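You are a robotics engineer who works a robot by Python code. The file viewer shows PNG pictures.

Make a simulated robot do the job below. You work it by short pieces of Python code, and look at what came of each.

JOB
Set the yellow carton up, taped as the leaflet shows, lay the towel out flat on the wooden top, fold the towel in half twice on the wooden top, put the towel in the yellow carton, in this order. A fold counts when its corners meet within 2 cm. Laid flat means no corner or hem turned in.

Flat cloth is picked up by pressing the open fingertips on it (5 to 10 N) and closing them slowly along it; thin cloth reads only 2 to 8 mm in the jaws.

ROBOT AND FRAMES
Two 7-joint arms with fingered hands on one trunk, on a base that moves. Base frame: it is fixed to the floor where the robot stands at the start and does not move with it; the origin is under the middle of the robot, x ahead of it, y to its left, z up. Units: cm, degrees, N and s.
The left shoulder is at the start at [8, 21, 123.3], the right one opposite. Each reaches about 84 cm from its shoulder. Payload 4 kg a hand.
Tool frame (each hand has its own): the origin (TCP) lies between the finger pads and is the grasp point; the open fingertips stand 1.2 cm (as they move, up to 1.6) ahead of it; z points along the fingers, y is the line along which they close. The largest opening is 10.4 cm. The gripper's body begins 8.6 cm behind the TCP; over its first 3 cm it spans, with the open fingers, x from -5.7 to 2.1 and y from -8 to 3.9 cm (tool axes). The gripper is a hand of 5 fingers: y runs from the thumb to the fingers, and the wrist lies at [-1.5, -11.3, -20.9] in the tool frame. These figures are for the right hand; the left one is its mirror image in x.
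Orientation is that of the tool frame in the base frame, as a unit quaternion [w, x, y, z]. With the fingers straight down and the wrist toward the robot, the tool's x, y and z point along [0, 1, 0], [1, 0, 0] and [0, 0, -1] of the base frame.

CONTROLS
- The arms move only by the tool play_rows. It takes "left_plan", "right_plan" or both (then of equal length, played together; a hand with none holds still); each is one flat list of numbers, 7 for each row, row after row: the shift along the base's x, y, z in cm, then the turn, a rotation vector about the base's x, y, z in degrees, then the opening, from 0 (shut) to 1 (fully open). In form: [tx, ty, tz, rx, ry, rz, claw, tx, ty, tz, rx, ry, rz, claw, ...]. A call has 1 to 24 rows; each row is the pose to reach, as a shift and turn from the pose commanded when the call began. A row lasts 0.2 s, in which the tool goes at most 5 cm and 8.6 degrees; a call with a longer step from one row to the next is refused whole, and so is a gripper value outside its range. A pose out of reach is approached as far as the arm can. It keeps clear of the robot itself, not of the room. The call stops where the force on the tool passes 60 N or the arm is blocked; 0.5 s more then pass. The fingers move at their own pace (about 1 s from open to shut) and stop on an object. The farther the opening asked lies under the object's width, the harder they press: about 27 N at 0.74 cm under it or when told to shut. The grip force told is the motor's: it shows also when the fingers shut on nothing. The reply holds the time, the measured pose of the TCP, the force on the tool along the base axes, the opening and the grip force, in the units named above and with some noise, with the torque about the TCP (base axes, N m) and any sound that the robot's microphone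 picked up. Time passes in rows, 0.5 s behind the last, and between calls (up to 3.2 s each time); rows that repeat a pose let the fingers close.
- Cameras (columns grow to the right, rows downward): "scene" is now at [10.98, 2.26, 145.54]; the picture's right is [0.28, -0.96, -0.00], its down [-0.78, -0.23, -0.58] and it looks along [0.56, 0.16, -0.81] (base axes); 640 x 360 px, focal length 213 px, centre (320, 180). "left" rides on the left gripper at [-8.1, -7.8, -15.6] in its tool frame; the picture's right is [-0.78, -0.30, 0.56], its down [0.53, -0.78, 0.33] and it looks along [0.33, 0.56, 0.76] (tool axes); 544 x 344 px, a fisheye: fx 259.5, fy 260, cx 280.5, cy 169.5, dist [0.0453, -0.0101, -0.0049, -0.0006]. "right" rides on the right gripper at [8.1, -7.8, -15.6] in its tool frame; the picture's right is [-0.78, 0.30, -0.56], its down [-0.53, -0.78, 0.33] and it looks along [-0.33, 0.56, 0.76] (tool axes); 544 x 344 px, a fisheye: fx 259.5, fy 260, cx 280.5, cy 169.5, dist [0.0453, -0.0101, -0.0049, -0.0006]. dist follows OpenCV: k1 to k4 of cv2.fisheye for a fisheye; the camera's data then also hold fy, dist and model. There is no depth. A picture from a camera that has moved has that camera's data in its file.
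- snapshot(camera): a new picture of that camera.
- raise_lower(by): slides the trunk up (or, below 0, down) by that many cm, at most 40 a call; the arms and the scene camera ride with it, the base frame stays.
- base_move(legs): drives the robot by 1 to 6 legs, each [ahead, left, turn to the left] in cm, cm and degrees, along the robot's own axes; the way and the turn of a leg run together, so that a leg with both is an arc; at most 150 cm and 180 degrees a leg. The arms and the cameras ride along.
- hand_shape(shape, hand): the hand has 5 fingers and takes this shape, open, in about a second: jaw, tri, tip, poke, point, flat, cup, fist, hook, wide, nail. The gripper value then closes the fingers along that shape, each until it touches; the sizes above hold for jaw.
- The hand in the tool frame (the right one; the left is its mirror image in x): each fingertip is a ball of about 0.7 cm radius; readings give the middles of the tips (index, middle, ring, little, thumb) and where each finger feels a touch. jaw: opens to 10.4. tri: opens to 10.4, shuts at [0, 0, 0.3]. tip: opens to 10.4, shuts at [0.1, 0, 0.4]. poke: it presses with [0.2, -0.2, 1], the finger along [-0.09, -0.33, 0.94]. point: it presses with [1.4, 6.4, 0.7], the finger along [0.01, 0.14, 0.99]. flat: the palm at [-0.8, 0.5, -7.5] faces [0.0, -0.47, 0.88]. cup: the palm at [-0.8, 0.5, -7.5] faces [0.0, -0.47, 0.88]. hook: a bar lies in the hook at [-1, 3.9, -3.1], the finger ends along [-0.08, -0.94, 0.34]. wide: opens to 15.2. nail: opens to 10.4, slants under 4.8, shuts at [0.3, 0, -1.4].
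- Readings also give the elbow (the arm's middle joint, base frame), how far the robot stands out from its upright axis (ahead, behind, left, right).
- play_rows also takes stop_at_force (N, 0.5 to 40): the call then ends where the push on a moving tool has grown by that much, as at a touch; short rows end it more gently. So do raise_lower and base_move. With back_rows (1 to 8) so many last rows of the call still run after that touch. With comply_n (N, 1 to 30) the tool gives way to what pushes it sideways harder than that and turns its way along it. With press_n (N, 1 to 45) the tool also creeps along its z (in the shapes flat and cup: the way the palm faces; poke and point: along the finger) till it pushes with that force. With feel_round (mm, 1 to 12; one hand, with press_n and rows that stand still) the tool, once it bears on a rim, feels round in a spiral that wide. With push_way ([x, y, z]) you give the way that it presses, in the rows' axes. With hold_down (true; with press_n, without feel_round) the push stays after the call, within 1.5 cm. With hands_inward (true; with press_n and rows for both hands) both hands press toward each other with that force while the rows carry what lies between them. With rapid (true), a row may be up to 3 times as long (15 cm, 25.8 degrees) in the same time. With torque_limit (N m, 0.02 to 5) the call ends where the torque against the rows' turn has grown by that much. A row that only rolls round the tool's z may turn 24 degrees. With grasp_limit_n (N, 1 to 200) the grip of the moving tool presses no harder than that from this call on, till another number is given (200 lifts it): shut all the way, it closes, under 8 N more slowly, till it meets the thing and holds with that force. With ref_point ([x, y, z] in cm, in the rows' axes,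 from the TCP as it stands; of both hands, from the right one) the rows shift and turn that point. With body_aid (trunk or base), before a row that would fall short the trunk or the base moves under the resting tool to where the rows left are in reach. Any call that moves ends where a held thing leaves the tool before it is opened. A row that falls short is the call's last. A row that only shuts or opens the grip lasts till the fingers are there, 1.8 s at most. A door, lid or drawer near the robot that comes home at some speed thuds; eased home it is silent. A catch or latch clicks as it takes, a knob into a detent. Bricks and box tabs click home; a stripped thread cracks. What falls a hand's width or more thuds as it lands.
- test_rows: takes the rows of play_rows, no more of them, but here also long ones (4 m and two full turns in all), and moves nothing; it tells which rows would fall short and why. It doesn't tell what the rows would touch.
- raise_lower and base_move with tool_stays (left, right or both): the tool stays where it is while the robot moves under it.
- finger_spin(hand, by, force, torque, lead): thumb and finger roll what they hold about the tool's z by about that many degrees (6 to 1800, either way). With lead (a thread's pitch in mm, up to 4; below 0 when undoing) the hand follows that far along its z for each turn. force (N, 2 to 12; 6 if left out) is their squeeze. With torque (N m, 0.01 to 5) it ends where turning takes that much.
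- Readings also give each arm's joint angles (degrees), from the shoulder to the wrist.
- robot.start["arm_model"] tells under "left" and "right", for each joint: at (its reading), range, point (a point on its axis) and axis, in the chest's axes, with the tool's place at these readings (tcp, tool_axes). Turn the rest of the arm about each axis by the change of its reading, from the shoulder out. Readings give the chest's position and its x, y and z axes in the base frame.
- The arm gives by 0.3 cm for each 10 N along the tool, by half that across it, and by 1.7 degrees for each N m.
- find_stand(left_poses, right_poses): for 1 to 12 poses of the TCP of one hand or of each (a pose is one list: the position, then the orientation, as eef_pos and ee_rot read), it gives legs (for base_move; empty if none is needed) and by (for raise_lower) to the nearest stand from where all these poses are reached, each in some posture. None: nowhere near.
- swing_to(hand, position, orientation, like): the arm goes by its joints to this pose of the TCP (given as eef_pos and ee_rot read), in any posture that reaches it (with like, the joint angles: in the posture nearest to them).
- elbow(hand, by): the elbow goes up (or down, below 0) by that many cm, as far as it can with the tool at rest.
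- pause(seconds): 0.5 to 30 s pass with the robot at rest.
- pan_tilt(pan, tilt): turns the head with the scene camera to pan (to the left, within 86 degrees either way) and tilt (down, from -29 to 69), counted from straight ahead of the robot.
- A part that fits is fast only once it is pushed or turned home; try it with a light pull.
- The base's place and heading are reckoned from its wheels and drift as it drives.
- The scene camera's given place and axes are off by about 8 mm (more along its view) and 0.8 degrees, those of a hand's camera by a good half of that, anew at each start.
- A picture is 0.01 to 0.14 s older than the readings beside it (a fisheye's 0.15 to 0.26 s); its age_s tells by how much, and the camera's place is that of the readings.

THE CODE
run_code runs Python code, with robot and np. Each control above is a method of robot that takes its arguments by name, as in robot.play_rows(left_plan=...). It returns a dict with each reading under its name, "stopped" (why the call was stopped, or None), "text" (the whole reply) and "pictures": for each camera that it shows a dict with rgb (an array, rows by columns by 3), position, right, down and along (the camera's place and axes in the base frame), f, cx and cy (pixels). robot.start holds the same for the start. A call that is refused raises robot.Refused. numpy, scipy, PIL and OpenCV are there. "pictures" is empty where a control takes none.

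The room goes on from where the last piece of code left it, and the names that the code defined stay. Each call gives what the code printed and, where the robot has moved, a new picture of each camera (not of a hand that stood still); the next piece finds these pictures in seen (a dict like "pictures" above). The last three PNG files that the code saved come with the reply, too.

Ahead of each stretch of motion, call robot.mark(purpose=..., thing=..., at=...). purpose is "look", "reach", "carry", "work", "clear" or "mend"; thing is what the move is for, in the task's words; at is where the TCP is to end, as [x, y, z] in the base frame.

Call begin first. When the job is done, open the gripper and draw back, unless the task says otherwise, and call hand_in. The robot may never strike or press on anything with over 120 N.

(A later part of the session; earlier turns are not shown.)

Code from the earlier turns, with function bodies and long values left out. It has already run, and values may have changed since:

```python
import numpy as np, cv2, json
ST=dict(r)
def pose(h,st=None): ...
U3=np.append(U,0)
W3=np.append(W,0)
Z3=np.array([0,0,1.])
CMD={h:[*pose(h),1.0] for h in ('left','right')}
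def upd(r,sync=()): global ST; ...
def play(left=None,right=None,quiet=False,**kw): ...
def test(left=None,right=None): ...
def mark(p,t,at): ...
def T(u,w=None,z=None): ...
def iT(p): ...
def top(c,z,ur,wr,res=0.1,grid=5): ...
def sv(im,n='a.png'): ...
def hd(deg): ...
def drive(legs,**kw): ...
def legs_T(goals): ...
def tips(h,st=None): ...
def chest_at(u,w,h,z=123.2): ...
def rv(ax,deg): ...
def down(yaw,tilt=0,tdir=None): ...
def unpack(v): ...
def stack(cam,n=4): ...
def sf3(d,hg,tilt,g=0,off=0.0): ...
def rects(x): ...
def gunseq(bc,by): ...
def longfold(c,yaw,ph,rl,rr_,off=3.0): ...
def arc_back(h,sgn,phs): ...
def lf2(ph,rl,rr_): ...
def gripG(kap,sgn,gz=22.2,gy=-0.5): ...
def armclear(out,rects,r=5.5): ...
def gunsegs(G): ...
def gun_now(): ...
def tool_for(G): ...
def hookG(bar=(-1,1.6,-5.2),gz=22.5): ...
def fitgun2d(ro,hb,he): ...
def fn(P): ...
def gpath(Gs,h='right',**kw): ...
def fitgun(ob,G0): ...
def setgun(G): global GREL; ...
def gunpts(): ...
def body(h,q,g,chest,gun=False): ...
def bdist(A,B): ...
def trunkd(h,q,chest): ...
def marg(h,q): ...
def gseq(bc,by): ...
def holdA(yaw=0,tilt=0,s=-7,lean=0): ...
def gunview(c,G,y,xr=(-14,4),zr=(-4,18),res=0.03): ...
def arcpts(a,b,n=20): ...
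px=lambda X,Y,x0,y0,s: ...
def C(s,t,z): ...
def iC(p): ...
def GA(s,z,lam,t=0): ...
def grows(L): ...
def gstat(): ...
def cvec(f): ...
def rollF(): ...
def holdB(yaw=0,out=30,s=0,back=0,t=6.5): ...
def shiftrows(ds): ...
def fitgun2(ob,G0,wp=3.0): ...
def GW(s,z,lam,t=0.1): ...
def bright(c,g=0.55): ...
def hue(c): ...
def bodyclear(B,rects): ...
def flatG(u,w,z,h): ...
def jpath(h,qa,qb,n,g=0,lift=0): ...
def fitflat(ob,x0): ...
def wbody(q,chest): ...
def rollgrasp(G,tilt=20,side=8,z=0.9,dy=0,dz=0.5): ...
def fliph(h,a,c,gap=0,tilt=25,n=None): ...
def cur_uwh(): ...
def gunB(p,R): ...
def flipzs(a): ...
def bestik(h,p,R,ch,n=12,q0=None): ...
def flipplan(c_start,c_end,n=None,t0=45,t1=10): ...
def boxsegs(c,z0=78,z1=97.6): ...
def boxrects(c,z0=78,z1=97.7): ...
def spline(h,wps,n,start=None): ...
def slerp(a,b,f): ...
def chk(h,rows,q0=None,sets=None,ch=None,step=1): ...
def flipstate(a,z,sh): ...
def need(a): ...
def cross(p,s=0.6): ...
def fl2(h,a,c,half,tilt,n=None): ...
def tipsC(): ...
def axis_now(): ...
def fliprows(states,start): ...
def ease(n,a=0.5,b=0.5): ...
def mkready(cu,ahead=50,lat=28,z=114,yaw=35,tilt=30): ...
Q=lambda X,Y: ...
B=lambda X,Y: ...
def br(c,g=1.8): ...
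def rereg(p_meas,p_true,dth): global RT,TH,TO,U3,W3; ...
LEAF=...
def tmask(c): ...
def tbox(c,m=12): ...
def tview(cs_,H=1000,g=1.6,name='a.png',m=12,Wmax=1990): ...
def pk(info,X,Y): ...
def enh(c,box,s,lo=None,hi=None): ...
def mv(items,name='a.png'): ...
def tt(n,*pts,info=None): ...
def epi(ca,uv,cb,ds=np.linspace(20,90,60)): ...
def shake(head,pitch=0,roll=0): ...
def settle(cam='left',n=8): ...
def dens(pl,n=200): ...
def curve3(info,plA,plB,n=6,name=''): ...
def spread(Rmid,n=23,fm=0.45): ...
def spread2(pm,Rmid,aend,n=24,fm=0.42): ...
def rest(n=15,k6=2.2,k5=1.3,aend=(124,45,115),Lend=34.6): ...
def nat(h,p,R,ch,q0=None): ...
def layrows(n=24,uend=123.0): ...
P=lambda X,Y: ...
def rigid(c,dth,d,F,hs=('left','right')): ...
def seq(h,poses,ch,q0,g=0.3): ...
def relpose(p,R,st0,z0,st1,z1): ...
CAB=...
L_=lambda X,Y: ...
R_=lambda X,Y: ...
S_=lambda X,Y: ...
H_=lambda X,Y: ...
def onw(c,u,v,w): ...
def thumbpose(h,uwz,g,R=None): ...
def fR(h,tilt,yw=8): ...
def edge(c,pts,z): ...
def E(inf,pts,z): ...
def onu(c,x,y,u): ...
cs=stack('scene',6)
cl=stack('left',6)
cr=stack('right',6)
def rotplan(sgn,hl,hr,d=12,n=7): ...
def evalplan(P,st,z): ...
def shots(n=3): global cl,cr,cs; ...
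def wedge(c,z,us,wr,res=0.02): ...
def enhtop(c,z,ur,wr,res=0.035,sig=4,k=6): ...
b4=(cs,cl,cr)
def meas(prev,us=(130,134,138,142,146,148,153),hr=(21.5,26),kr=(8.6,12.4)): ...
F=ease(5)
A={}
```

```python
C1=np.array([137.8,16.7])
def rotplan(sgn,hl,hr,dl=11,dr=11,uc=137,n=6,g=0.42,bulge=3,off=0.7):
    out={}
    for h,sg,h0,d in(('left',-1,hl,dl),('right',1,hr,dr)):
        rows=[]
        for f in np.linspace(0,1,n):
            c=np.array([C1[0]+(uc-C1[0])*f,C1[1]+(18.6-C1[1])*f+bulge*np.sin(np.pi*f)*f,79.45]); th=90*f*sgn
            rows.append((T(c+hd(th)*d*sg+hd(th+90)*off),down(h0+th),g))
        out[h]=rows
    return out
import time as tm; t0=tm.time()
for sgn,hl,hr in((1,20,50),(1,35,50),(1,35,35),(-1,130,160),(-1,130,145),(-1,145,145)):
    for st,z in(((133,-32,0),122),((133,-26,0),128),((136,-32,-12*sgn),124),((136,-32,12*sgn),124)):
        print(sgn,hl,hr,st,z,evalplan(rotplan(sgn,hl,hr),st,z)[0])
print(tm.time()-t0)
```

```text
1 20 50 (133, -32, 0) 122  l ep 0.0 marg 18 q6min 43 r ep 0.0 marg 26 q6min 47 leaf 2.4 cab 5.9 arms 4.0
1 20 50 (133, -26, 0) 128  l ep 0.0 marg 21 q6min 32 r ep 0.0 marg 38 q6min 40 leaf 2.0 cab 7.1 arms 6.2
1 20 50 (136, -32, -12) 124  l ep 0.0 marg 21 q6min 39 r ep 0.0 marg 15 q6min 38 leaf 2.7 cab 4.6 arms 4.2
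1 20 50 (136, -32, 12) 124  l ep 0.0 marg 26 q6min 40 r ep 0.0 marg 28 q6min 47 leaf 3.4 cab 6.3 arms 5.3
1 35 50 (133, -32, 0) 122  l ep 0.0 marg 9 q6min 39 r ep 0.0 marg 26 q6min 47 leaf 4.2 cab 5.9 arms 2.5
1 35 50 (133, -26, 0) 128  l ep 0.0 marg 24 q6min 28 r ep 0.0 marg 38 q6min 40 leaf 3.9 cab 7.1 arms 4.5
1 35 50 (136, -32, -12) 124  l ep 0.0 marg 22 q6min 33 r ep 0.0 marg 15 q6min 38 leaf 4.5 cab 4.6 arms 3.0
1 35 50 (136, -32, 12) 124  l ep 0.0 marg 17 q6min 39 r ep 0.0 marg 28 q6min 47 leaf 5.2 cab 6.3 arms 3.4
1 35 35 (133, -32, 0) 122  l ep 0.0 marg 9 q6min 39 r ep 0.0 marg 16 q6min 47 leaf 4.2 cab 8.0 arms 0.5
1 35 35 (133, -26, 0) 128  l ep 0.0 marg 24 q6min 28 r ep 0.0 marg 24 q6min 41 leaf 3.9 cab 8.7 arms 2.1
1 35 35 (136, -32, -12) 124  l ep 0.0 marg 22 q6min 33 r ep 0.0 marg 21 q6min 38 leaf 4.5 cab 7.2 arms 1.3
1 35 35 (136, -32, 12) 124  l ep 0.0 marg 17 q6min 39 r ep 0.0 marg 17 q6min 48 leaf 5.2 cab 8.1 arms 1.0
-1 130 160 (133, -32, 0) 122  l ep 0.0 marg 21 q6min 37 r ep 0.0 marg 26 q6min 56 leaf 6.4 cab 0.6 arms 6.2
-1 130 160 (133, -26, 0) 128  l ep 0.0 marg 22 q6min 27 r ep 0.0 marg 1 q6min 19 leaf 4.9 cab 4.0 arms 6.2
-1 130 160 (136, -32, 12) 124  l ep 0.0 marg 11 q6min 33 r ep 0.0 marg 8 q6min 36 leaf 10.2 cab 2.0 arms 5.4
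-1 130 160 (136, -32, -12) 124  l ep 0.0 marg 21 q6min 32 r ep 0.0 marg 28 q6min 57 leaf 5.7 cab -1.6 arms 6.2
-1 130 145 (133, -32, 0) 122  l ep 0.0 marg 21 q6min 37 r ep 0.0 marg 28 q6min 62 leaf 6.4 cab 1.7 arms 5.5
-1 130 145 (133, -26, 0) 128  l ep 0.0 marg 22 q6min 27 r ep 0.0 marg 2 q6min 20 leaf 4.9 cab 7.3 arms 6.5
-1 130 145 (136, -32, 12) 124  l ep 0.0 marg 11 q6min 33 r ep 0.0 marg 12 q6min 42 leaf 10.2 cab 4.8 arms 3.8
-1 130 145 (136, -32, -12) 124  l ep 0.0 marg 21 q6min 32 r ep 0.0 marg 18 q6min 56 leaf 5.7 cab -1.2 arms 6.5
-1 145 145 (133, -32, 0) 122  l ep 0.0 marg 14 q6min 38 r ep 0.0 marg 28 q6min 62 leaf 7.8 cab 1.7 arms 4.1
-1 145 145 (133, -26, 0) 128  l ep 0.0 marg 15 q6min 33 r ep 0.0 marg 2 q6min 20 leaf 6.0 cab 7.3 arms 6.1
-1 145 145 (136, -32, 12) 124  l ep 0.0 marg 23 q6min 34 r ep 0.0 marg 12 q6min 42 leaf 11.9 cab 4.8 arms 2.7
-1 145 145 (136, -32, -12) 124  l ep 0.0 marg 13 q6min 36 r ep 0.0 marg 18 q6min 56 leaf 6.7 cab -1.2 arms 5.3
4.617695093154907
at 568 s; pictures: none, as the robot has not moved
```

```python
def R2(h,pitch,psi=28,tilt=48):
    y=90-psi if h=='left' else 90+psi
    return rv(U3,-pitch)*down(y,tilt,y+180)
print(RT.inv().apply(R2('left',46).apply([0,0,1])))
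def hookplan(uc,psi=28,tilt=48):
    out={}
    for h,sg in(('left',-1),('right',1)):
        R=R2(h,0,psi,tilt); u=uc+4.5*sg
        out[h]=[thumbpose(h,(u,-3,75.5),0.46,R),thumbpose(h,(u,-0.5,78.2),0.46,R),(T(u,1,80),R,0),(T(u,5,85),R2(h,10,psi,tilt),0),(T(u,9,89),R2(h,22,psi,tilt),0),(T(u,13,92),R2(h,32,psi,tilt),0)]
    return out
def endplan(uc,psi=28,tilt=48):
    return {h:[(T(uc+4.5*sg,w,z),R2(h,pt,psi,tilt),0) for w,z,pt in((23,92,35),(27,88,42),(31,84.5,47),(35,81.5,52))] for h,sg in(('left',-1),('right',1))}
for uc in(134,138):
  for z in(116,124):
    for w in(-54,-48,-43):
        s,O=evalplan(hookplan(uc),(uc-3,w,0),z); ch=chest_at(uc-3,w,0,z)
        print('hook',uc,z,w,s,'trunk',[round(min(trunkd(h,x[0],ch) for x in O[h]),1) for h in O])
    for w in(-38,-34,-30):
        print('end',uc,z,w,evalplan(endplan(uc),(uc-3,w,0),z)[0])
```

```text
[ 0.35 -0.03 -0.94]
hook 134 116 -54  l ep 0.0 marg 27 q6min 6 r ep 0.0 marg 46 q6min 24 leaf 15.3 cab 7.0 arms 2.3 trunk [np.float64(8.3), np.float64(-2.8)]
hook 134 116 -48  l ep 0.0 marg 15 q6min 22 r ep 0.0 marg 44 q6min 34 leaf 15.3 cab 7.5 arms 2.3 trunk [np.float64(7.1), np.float64(-6.2)]
hook 134 116 -43  l ep 0.0 marg 3 q6min 31 r ep 0.0 marg 35 q6min 38 leaf 15.3 cab 8.8 arms 2.3 trunk [np.float64(3.3), np.float64(-7.8)]
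end 134 116 -38  l ep 0.1 marg 0 q6min 41 r ep 0.0 marg 5 q6min 49 leaf 2.3 cab 5.5 arms 4.9
end 134 116 -34  l ep 0.0 marg 31 q6min 41 r ep 0.0 marg 34 q6min 53 leaf 0.6 cab 5.5 arms 4.9
end 134 116 -30  l ep 0.0 marg 43 q6min 42 r ep 0.0 marg 42 q6min 56 leaf -1.8 cab 6.0 arms 4.9
hook 134 124 -54  l ep 0.0 marg 22 q6min 6 r ep 0.0 marg 13 q6min 1 leaf 15.3 cab 1.1 arms 2.3 trunk [np.float64(10.9), np.float64(-1.0)]
hook 134 124 -48  l ep 0.0 marg 16 q6min 18 r ep 0.0 marg 45 q6min 29 leaf 15.3 cab 9.0 arms 2.3 trunk [np.float64(7.2), np.float64(-5.5)]
hook 134 124 -43  l ep 0.0 marg 3 q6min 27 r ep 0.0 marg 40 q6min 34 leaf 15.3 cab 10.9 arms 2.3 trunk [np.float64(3.3), np.float64(-7.5)]
end 134 124 -38  l ep 1.6 marg 0 q6min 29 r ep 1.3 marg 0 q6min 39 leaf 3.8 cab 6.5 arms 4.2
end 134 124 -34  l ep 0.0 marg 13 q6min 29 r ep 0.0 marg 17 q6min 43 leaf 2.0 cab 6.6 arms 4.9
end 134 124 -30  l ep 0.0 marg 36 q6min 29 r ep 0.0 marg 38 q6min 45 leaf 0.5 cab 6.8 arms 4.9
hook 138 116 -54  l ep 0.0 marg 27 q6min 6 r ep 0.0 marg 46 q6min 24 leaf 18.4 cab 3.0 arms 2.3 trunk [np.float64(8.3), np.float64(-2.8)]
hook 138 116 -48  l ep 0.0 marg 15 q6min 22 r ep 0.0 marg 44 q6min 34 leaf 18.4 cab 3.5 arms 2.3 trunk [np.float64(7.1), np.float64(-6.2)]
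hook 138 116 -43  l ep 0.0 marg 3 q6min 31 r ep 0.0 marg 35 q6min 38 leaf 17.5 cab 4.8 arms 2.3 trunk [np.float64(3.3), np.float64(-7.8)]
end 138 116 -38  l ep 0.1 marg 0 q6min 41 r ep 0.0 marg 5 q6min 49 leaf 5.7 cab 1.5 arms 4.9
end 138 116 -34  l ep 0.0 marg 31 q6min 41 r ep 0.0 marg 34 q6min 53 leaf 4.0 cab 1.5 arms 4.9
end 138 116 -30  l ep 0.0 marg 43 q6min 42 r ep 0.0 marg 42 q6min 56 leaf 1.2 cab 2.1 arms 4.9
hook 138 124 -54  l ep 0.0 marg 22 q6min 6 r ep 0.0 marg 13 q6min 1 leaf 18.3 cab -2.0 arms 2.3 trunk [np.float64(10.9), np.float64(-1.0)]
hook 138 124 -48  l ep 0.0 marg 16 q6min 18 r ep 0.0 marg 45 q6min 29 leaf 18.3 cab 5.0 arms 2.3 trunk [np.float64(7.2), np.float64(-5.5)]
hook 138 124 -43  l ep 0.0 marg 3 q6min 27 r ep 0.0 marg 40 q6min 34 leaf 17.8 cab 6.9 arms 2.3 trunk [np.float64(3.3), np.float64(-7.5)]
end 138 124 -38  l ep 1.6 marg 0 q6min 29 r ep 1.3 marg 0 q6min 39 leaf 7.1 cab 2.6 arms 4.2
end 138 124 -34  l ep 0.0 marg 13 q6min 29 r ep 0.0 marg 17 q6min 43 leaf 5.2 cab 2.6 arms 4.9
end 138 124 -30  l ep 0.0 marg 36 q6min 29 r ep 0.0 marg 38 q6min 45 leaf 3.4 cab 3.0 arms 4.9
at 568 s; pictures: none, as the robot has not moved
```

```python
uc=139
for z in(118,123):
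  for ub in(133,136):
    print('--',z,ub)
    print('  rot ',evalplan(rotplan(1,35,50,uc=uc),(ub,-32,0),z)[0])
    s,O=evalplan(hookplan(uc),(ub,-57,0),z); ch=chest_at(ub,-57,0,z)
    print('  hook',s,'trunk',[round(float(min(trunkd(h,x[0],ch) for x in O[h])),1) for h in O],[iT(O[h][0][3][3]).round(0) for h in O])
    s,O=evalplan(endplan(uc),(ub,-34,0),z); print('  end ',s,[iT(O[h][0][3][3]).round(0) for h in O])
```

```text
-- 118 133
  rot   l ep 0.0 marg 2 q6min 44 r ep 0.0 marg 19 q6min 53 leaf 3.9 cab 5.3 arms 1.1
  hook  l ep 0.0 marg 27 q6min 10 r ep 0.0 marg 31 q6min 14 leaf 19.1 cab -3.9 arms 2.3 trunk [9.7, 16.4] [array([102., -42.,  91.]), array([173., -42.,  96.])]
  end   l ep 0.0 marg 25 q6min 38 r ep 0.0 marg 31 q6min 52 leaf 4.3 cab 2.9 arms 4.9 [array([ 97.,  -5., 103.]), array([166., -14.,  93.])]
-- 118 136
  rot   l ep 0.0 marg 3 q6min 45 r ep 0.0 marg 16 q6min 53 leaf 4.3 cab 4.3 arms 2.0
  hook  l ep 0.0 marg 8 q6min 1 r ep 0.0 marg 39 q6min 10 leaf 19.0 cab -3.1 arms 2.3 trunk [2.6, 13.3] [array([113., -49.,  88.]), array([172., -44.,  92.])]
  end   l ep 0.0 marg 28 q6min 38 r ep 0.0 marg 31 q6min 51 leaf 5.0 cab 0.7 arms 4.9 [array([ 98.,  -7., 103.]), array([168., -13.,  93.])]
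-- 123 133
  rot   l ep 0.0 marg 10 q6min 38 r ep 0.0 marg 27 q6min 45 leaf 4.3 cab 5.6 arms 2.2
  hook  l ep 0.0 marg 19 q6min 3 r ep 0.0 marg 31 q6min 2 leaf 19.1 cab -1.4 arms 2.3 trunk [11.1, 16.4] [array([102., -38.,  97.]), array([171., -41., 100.])]
  end   l ep 0.0 marg 12 q6min 30 r ep 0.0 marg 20 q6min 46 leaf 5.4 cab 3.9 arms 4.9 [array([ 97.,  -6., 106.]), array([165., -16.,  97.])]
-- 123 136
  rot   l ep 0.0 marg 11 q6min 38 r ep 0.0 marg 25 q6min 45 leaf 4.7 cab 4.3 arms 2.9
  hook  l ep 0.0 marg 16 q6min 0 r ep 0.0 marg 40 q6min 2 leaf 19.0 cab -2.2 arms 2.3 trunk [2.6, 13.5] [array([114., -48.,  93.]), array([171., -43.,  97.])]
  end   l ep 0.0 marg 16 q6min 31 r ep 0.0 marg 20 q6min 44 leaf 5.9 cab 1.5 arms 4.9 [array([ 98.,  -8., 106.]), array([168., -15.,  97.])]
at 568 s; pictures: none, as the robot has not moved
```

```python
uc=138.5
cu=cur_uwh(); print(cu)
st1=(134,-31,2.0)
P=rotplan(1,35,50,uc=uc)
print(evalplan(P,st1,124.2)[0])
mark('reach','towel',T(155,30,101))
r=robot.raise_lower(by=16); upd(r,('left','right'))
print(ST['chest position'],iT(ST['right_elbow']),iT(ST['left_elbow']))
print(legs_T([st1]))
r=drive(legs_T([st1]))
print(cur_uwh(),iT(ST['right_elbow']),iT(ST['left_elbow']),iT(pose('left')[0]),iT(pose('right')[0]))
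shots(4)
sv(top(br(cs,1.3),78.4,(105,172),(-4,32),0.04,5),'c.png')
```

```text
[129.41 -51.32  -0.1 ]
 l ep 0.0 marg 12 q6min 36 r ep 0.0 marg 28 q6min 45 leaf 4.4 cab 5.5 arms 3.0
[164.24, -73.14, 123.87] [165.92 -23.85 106.51] [ 98.43 -15.36 117.48]
[[20.238924683868827, -4.927584884115801, 2.1000000000000094]]
  > stops so far: 2, the hardest at 90 N
None [172.97, -55.47, 80.4] [134.66 -31.6    0.  ]
[134.66 -31.6    2.  ] [169.25  -2.85 106.27] [101.86   3.2  117.49] [128.61  30.82 100.84] [153.47  30.72 100.91]
at 573 s; pictures: scene, right, left, c.png
```

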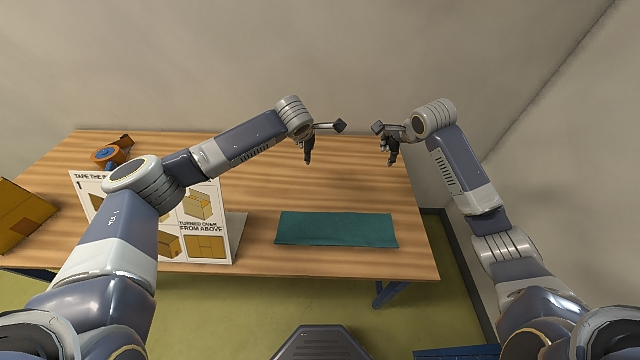

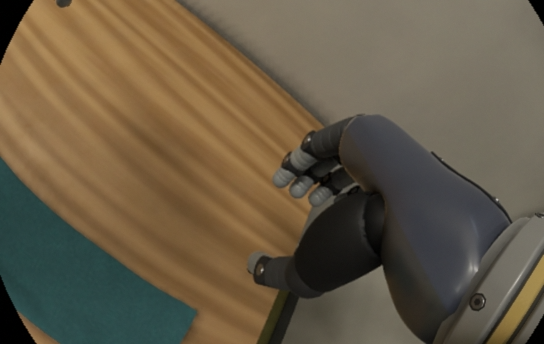

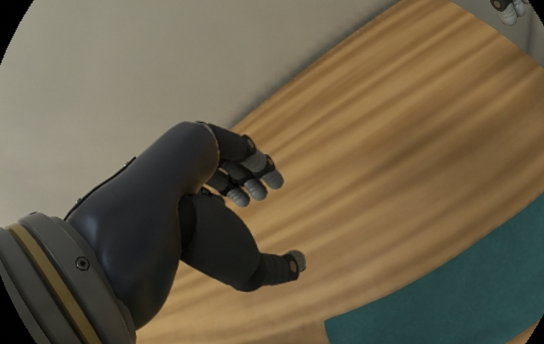

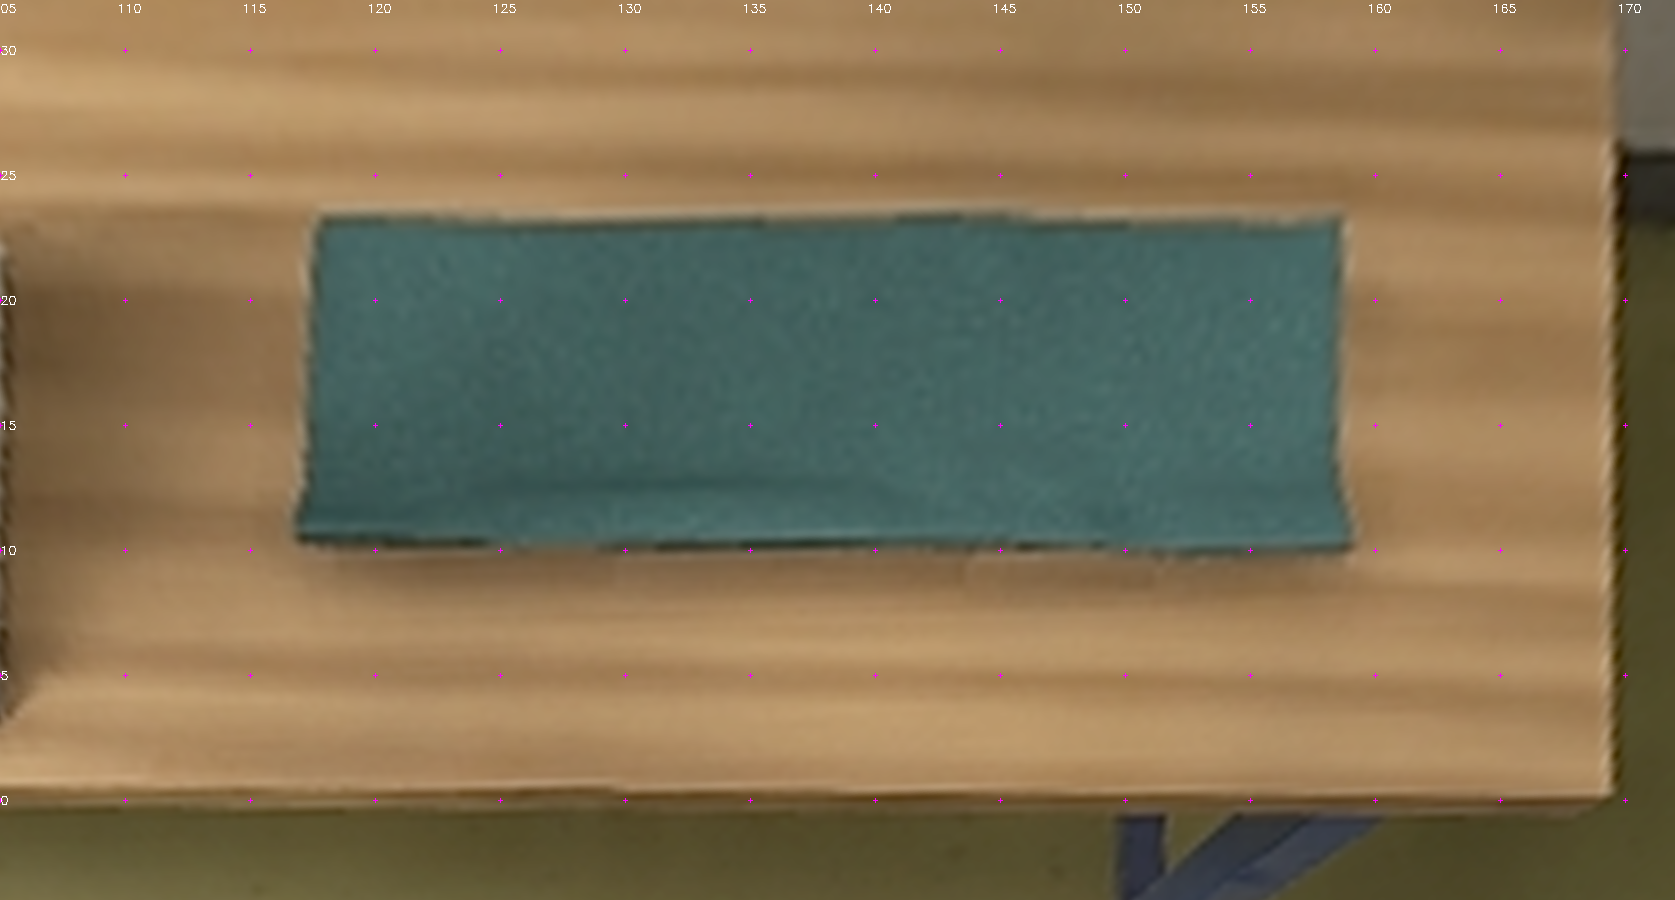

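```python
C1=np.array([138.1,16.7])
P=rotplan(1,40,52,uc=uc,n=16,g=0.42,off=0.6)
A={}
pl,Rl,_=P['left'][0]; pr,Rr_,_=P['right'][0]
A['left']=spline('left',[(T(129,20,94),down(68),0.45),(pl+Z3*5+U3*0.8-W3*0.8,down(46),0.42),(pl+Z3*0.55,Rl,0.42)],13)
A['right']=spline('right',[(T(152,22,93),down(76),0.45),(pr+Z3*5,down(57),0.42),(pr+Z3*0.55,Rr_,0.42)],13)
O={h:chk(h,A[h]+P[h][1:],None,{'leaf':LEAF} if h=='left' else {'cab':CAB}) for h in A}
print([round(float(bdist(body('left',a[0],0.42,None),body('right',b[0],0.42,None))),1) for a,b in zip(O['left'],O['right'])])
t=test(A['left'][::2]+P['left'][1:],A['right'][::2]+P['right'][1:])
```

```text
left max step 2.7 4.8
right max step 2.3 4.4
left ep 0.0 marg [41, 42, 43, 45, 47, 49, 48, 48, 49, 47, 45, 45, 45, 45, 46, 47, 47, 48, 50, 48, 43, 39, 34, 28, 23, 18, 14, 10] q [ -19.   28.  -56.   77.  -13. -105.  105.]
    leaf [11.8, 11.4, 11.3, 11.4, 11.7, 11.6, 11.4, 11.0, 10.3, 9.1, 7.5, 6.2, 5.6, 7.0, 8.6, 10.3, 12.1, 13.6, 15.1, 16.6, 18.1, 19.0, 19.4, 18.7, 17.8, 17.2, 17.1, 17.4]
right ep 0.0 marg [31, 29, 28, 27, 26, 25, 23, 22, 22, 23, 25, 27, 28, 33, 38, 42, 46, 50, 54, 57, 61, 64, 62, 59, 56, 53, 51, 49] q [ 19.  50. -67.  51.  64. -47. -31.]
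    cab [8.3, 6.6, 5.0, 3.7, 2.8, 2.5, 2.8, 3.6, 4.6, 5.6, 6.3, 6.8, 7.2, 6.8, 6.3, 5.7, 5.2, 4.8, 4.6, 4.8, 5.4, 6.1, 7.1, 8.2, 9.2, 10.2, 11.1, 12.0]
[3.8, 3.8, 4.1, 4.6, 5.2, 5.8, 6.3, 6.9, 6.6, 6.4, 6.4, 6.7, 6.8, 6.8, 6.8, 6.8, 6.8, 6.8, 6.8, 6.8, 6.8, 6.8, 6.8, 6.6, 5.6, 4.5, 3.5, 2.6]
every row is in reach
left fingertips at the last pose, as now bent (base frame): [[183.0, -14.6, 79.0], [181.5, -15.4, 79.0], [180.1, -16.0, 79.3], [178.6, -16.7, 80.7], [185.6, -20.6, 79.1]]
right fingertips at the last pose, as now bent (base frame): [[185.9, 5.8, 79.0], [187.1, 7.0, 79.0], [188.4, 8.1, 79.4], [189.4, 9.2, 80.6], [190.6, 1.3, 79.1]]
at 573 s; pictures: scene
```

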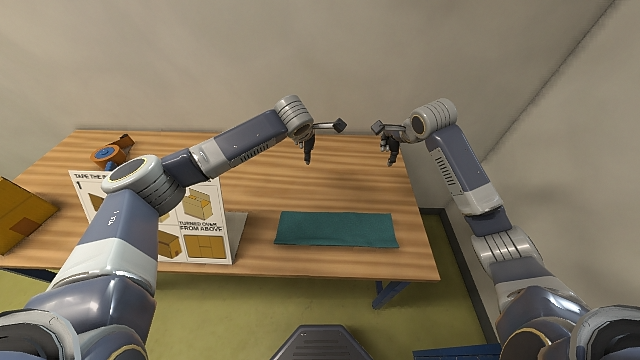

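```python
P=rotplan(1,36,52,uc=uc,n=16,g=0.42,off=0.6)
pl,Rl,_=P['left'][0]; pr,Rr_,_=P['right'][0]
A['left']=spline('left',[(T(129,20,94),down(66),0.45),(pl+Z3*5+U3*0.8-W3*0.8,down(43),0.42),(pl+Z3*0.55,Rl,0.42)],13)
A['right']=spline('right',[(T(151,24,93),down(72),0.45),(pr+Z3*5+W3*0.6,down(56),0.42),(pr+Z3*0.55,Rr_,0.42)],13)
O={h:chk(h,A[h],None,{'leaf':LEAF} if h=='left' else {'cab':CAB}) for h in A}
print([round(float(bdist(body('left',a[0],0.42,None),body('right',b[0],0.42,None))),1) for a,b in zip(O['left'],O['right'])])
mark('reach','towel',A['right'][-1][0])
r=play(A['left'],A['right'])
for h in A: print(np.array([iT(t) for t in tips(h)]).round(1).tolist(),iT(ST[h+'_elbow']))
```

```text
left max step 2.8 4.8
right max step 2.4 4.3
left ep 0.0 marg [41, 42, 44, 46, 49, 49, 48, 49, 50, 47, 46, 45, 46] q [  42.   55. -101.   82.   64.  -40.  -12.]
    leaf [11.8, 11.3, 11.2, 11.4, 11.5, 11.4, 11.2, 10.8, 10.1, 8.7, 7.1, 5.7, 5.0]
right ep 0.0 marg [31, 30, 29, 27, 26, 24, 22, 21, 21, 22, 24, 26, 28] q [ 35.  20. -70.  90. -17. -87.  75.]
    cab [8.7, 7.7, 6.7, 5.9, 5.2, 4.6, 4.2, 4.2, 4.6, 5.2, 6.0, 6.6, 6.9]
[3.6, 3.7, 4.5, 5.5, 6.6, 7.6, 7.1, 6.5, 6.1, 6.0, 6.2, 6.5, 6.7]
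  > left joints allow a turn about the tool's z of: [140.0, -200.0]
  > right joints allow a turn about the tool's z of: [60.0, -240.0]
  > stops so far: 2, the hardest at 90 N
left p [175.31  -6.29  80.03] err [-0.09 -0.24  0.03] rerr 0.3 F [0.0, -1.1, 0.0] w 4.42 gf 0.1 q [40.0, 61.8, -108.3, 82.9, 66.3, -33.7, -5.9]
right p [196.93 -10.54  80.04] err [-0.02 -0.07  0.04] rerr 0.1 F [-0.7, -0.1, 0.3] w 4.42 gf 0.1 q [35.5, 19.3, -69.7, 90.7, -17.5, -87.2, 74.0]
[[129.8, 18.3, 79.6], [128.7, 19.7, 79.6], [127.9, 21.1, 79.9], [127.1, 22.4, 81.4], [124.7, 15.3, 79.8]] [ 93.86  -5.06 110.14]
[[150.4, 19.9, 79.6], [151.8, 18.9, 79.6], [153.2, 17.9, 80.0], [154.4, 17.1, 81.2], [147.2, 14.8, 79.8]] [161.75 -15.87  95.09]
at 577 s; pictures: scene, right, left
```

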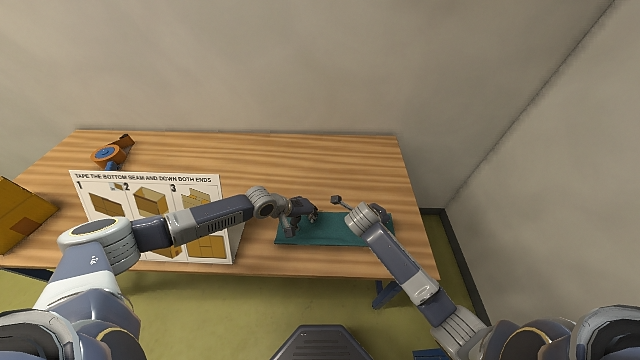

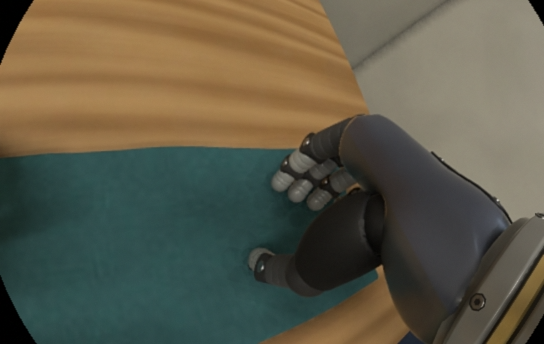

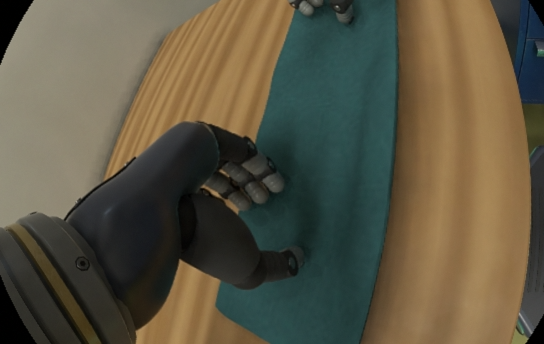

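```python
def cpath(f): return np.array([C1[0]+(uc-C1[0])*f,C1[1]+(18.9-C1[1])*f+2.5*np.sin(np.pi*f)*f])
def rotrows(f0,fs):
    out={}
    for h in('left','right'):
        p,R,g=CMD[h]; c0_=T(*cpath(f0),p[2])
        out[h]=[(T(*cpath(f),p[2])+rv(Z3,90*(f-f0)).apply(p-c0_),rv(Z3,90*(f-f0))*R,g) for f in fs]
    return out
A=rotrows(0,[0]*6+list(ease(8)/3))
mark('work','towel',A['right'][-1][0])
r=play(A['left'],A['right'],press_n=3)
shots(3)
sv(top(br(cs,1.3),78.4,(110,166),(-4,42),0.045,5),'c.png')
sv(np.hstack([top(br(c,1.3),78.4,(112,164),(-2,38),0.055,5) for c in (cl,cr)]),'b.png')
```

```text
> left joints allow a turn about the tool's z of: [40.0, -110.0]
  > right joints allow a turn about the tool's z of: [120.0, -140.0]
  > stops so far: 2, the hardest at 90 N
left p [175.73 -10.47  79.3 ] err [0. 0. 0.] rerr 0.0 F [-0.4, 0.7, 3.2] w 4.54 gf 0.1 q [48.5, 38.9, -104.4, 96.3, 15.6, -54.8, 38.6]
right p [196.7   -3.59  79.27] err [0. 0. 0.] rerr 0.0 F [0.0, -1.7, 3.7] w 4.46 gf 0.1 q [36.6, 29.5, -69.6, 81.4, 1.5, -65.3, 46.7]
at 580 s; pictures: scene, right, left, c.png, b.png
```

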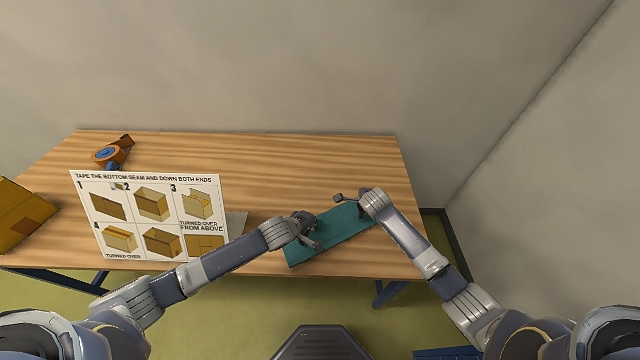

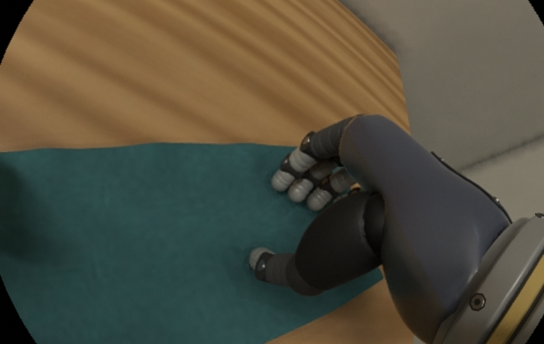

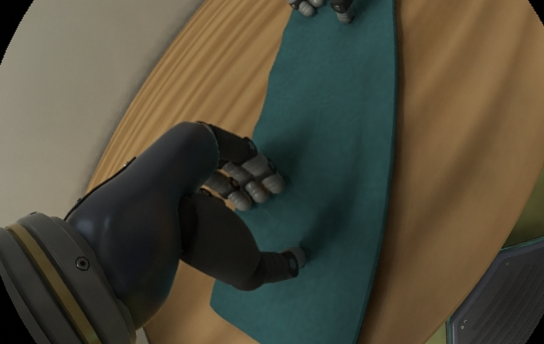

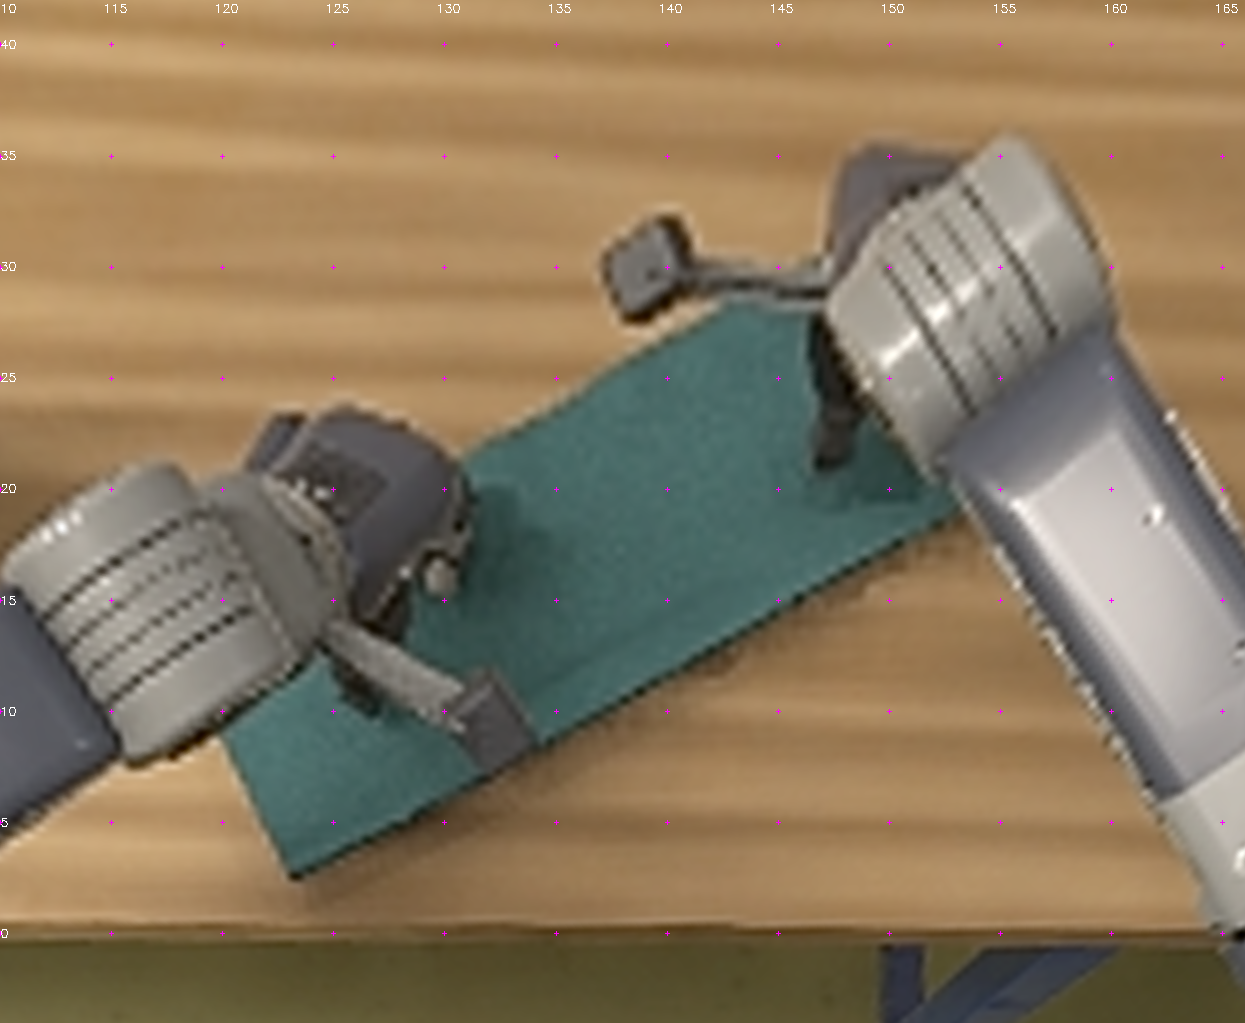

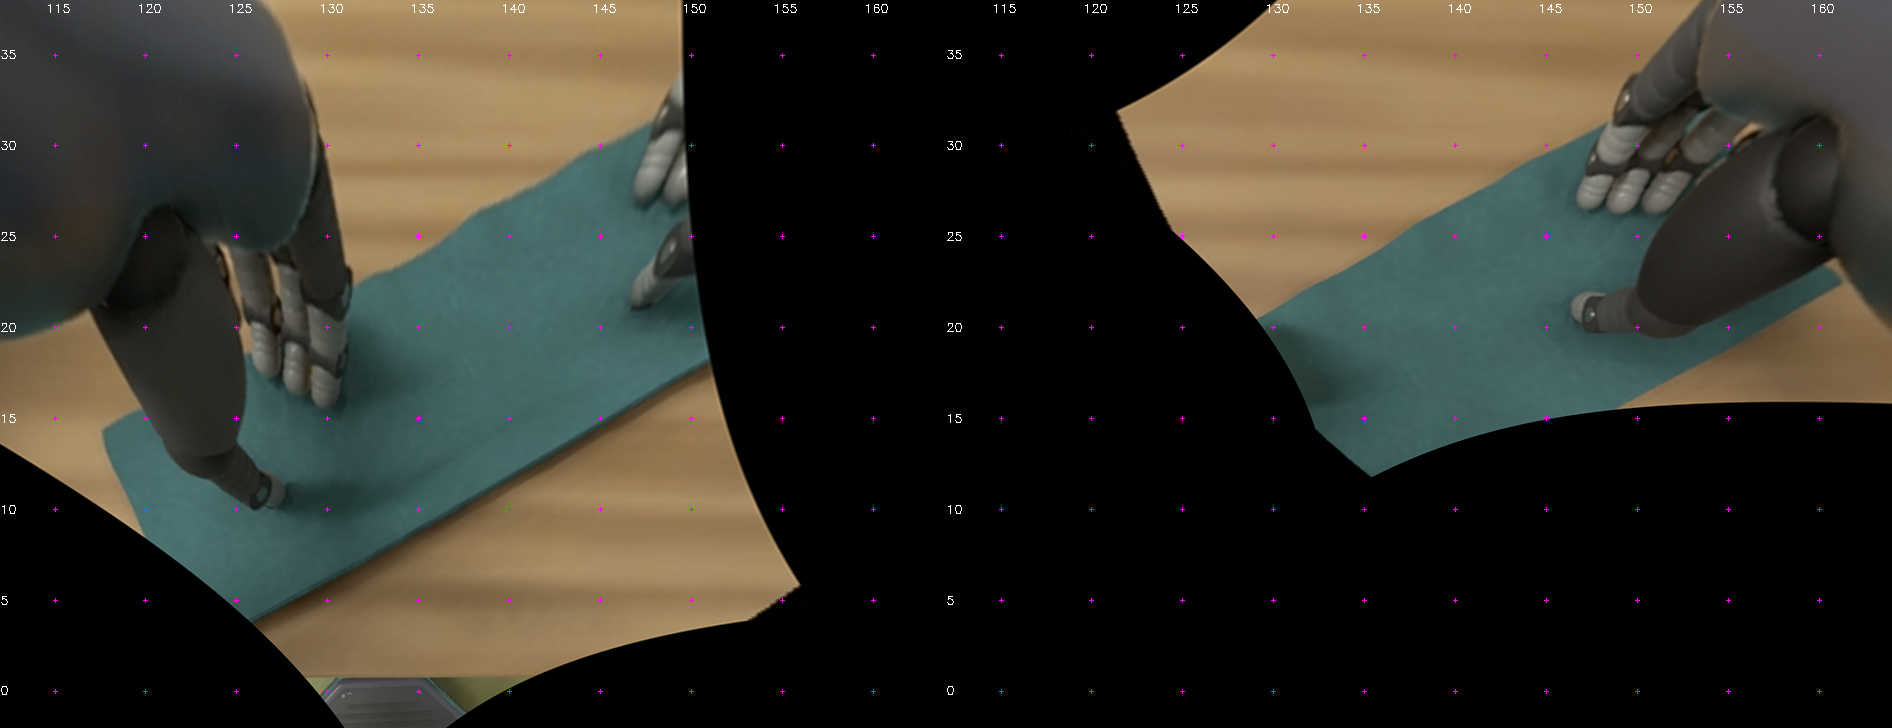

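```python
A=rotrows(1/3,list(1/3+ease(14)*(2/3)))
O={h:chk(h,A[h],None,{'leaf':LEAF} if h=='left' else {'cab':CAB}) for h in A}
print([round(float(bdist(body('left',a[0],0.42,None),body('right',b[0],0.42,None))),1) for a,b in zip(O['left'],O['right'])])
t=test(A['left'],A['right'])
if 'every row' in t['text']:
    mark('work','towel',A['right'][-1][0])
    r=play(A['left'],A['right'],press_n=3)
    shots(3)
    sv(top(br(cs,1.3),78.4,(118,160),(-8,44),0.045,5),'c.png')
    sv(np.hstack([top(br(c,1.3),78.4,(120,158),(-8,44),0.045,5) for c in (cl,cr)]),'b.png')
```

```text
left ep 0.0 marg [44, 45, 46, 47, 44, 40, 37, 33, 29, 24, 21, 17, 14, 12] q [ -17.   27.  -57.   78.  -14. -103.  102.]
    leaf [13.1, 14.2, 15.4, 16.6, 17.6, 18.5, 19.1, 19.3, 18.5, 17.9, 17.4, 17.2, 17.2, 17.4]
right ep 0.0 marg [51, 54, 57, 60, 62, 65, 62, 60, 57, 55, 52, 50, 48, 47] q [ 18.  51. -66.  49.  65. -47. -33.]
    cab [4.4, 4.4, 4.6, 5.0, 5.5, 6.2, 7.0, 7.8, 8.7, 9.6, 10.4, 11.2, 11.9, 12.3]
[6.8, 6.8, 6.8, 6.8, 6.8, 6.8, 6.8, 6.8, 6.8, 6.0, 5.1, 4.3, 3.6, 3.1]
every row is in reach
left fingertips at the last pose, as now bent (base frame): [[183.5, -14.6, 78.8], [181.9, -15.2, 78.8], [180.4, -15.9, 79.1], [178.9, -16.4, 80.5], [185.4, -20.3, 78.9]]
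right fingertips at the last pose, as now bent (base frame): [[186.3, 5.9, 78.8], [187.6, 7.0, 78.8], [188.8, 8.2, 79.2], [189.9, 9.3, 80.4], [190.6, 1.8, 78.9]]
  > left joints allow a turn about the tool's z of: [230.0, -30.0]
  > right joints allow a turn about the tool's z of: [120.0, -40.0]
  > stops so far: 2, the hardest at 90 N
left p [184.17 -17.72  79.33] err [0. 0. 0.] rerr 0.0 F [-1.5, -0.5, 3.1] w 4.42 gf 0.1 q [-15.0, 29.9, -63.8, 78.0, -9.3, -104.2, 105.5]
right p [188.64   4.25  79.3 ] err [0. 0. 0.] rerr 0.0 F [0.6, 1.0, 4.2] w 4.36 gf 0.1 q [19.2, 50.6, -67.1, 50.3, 65.6, -46.8, -32.5]
at 583 s; pictures: scene, right, left, c.png, b.png
```

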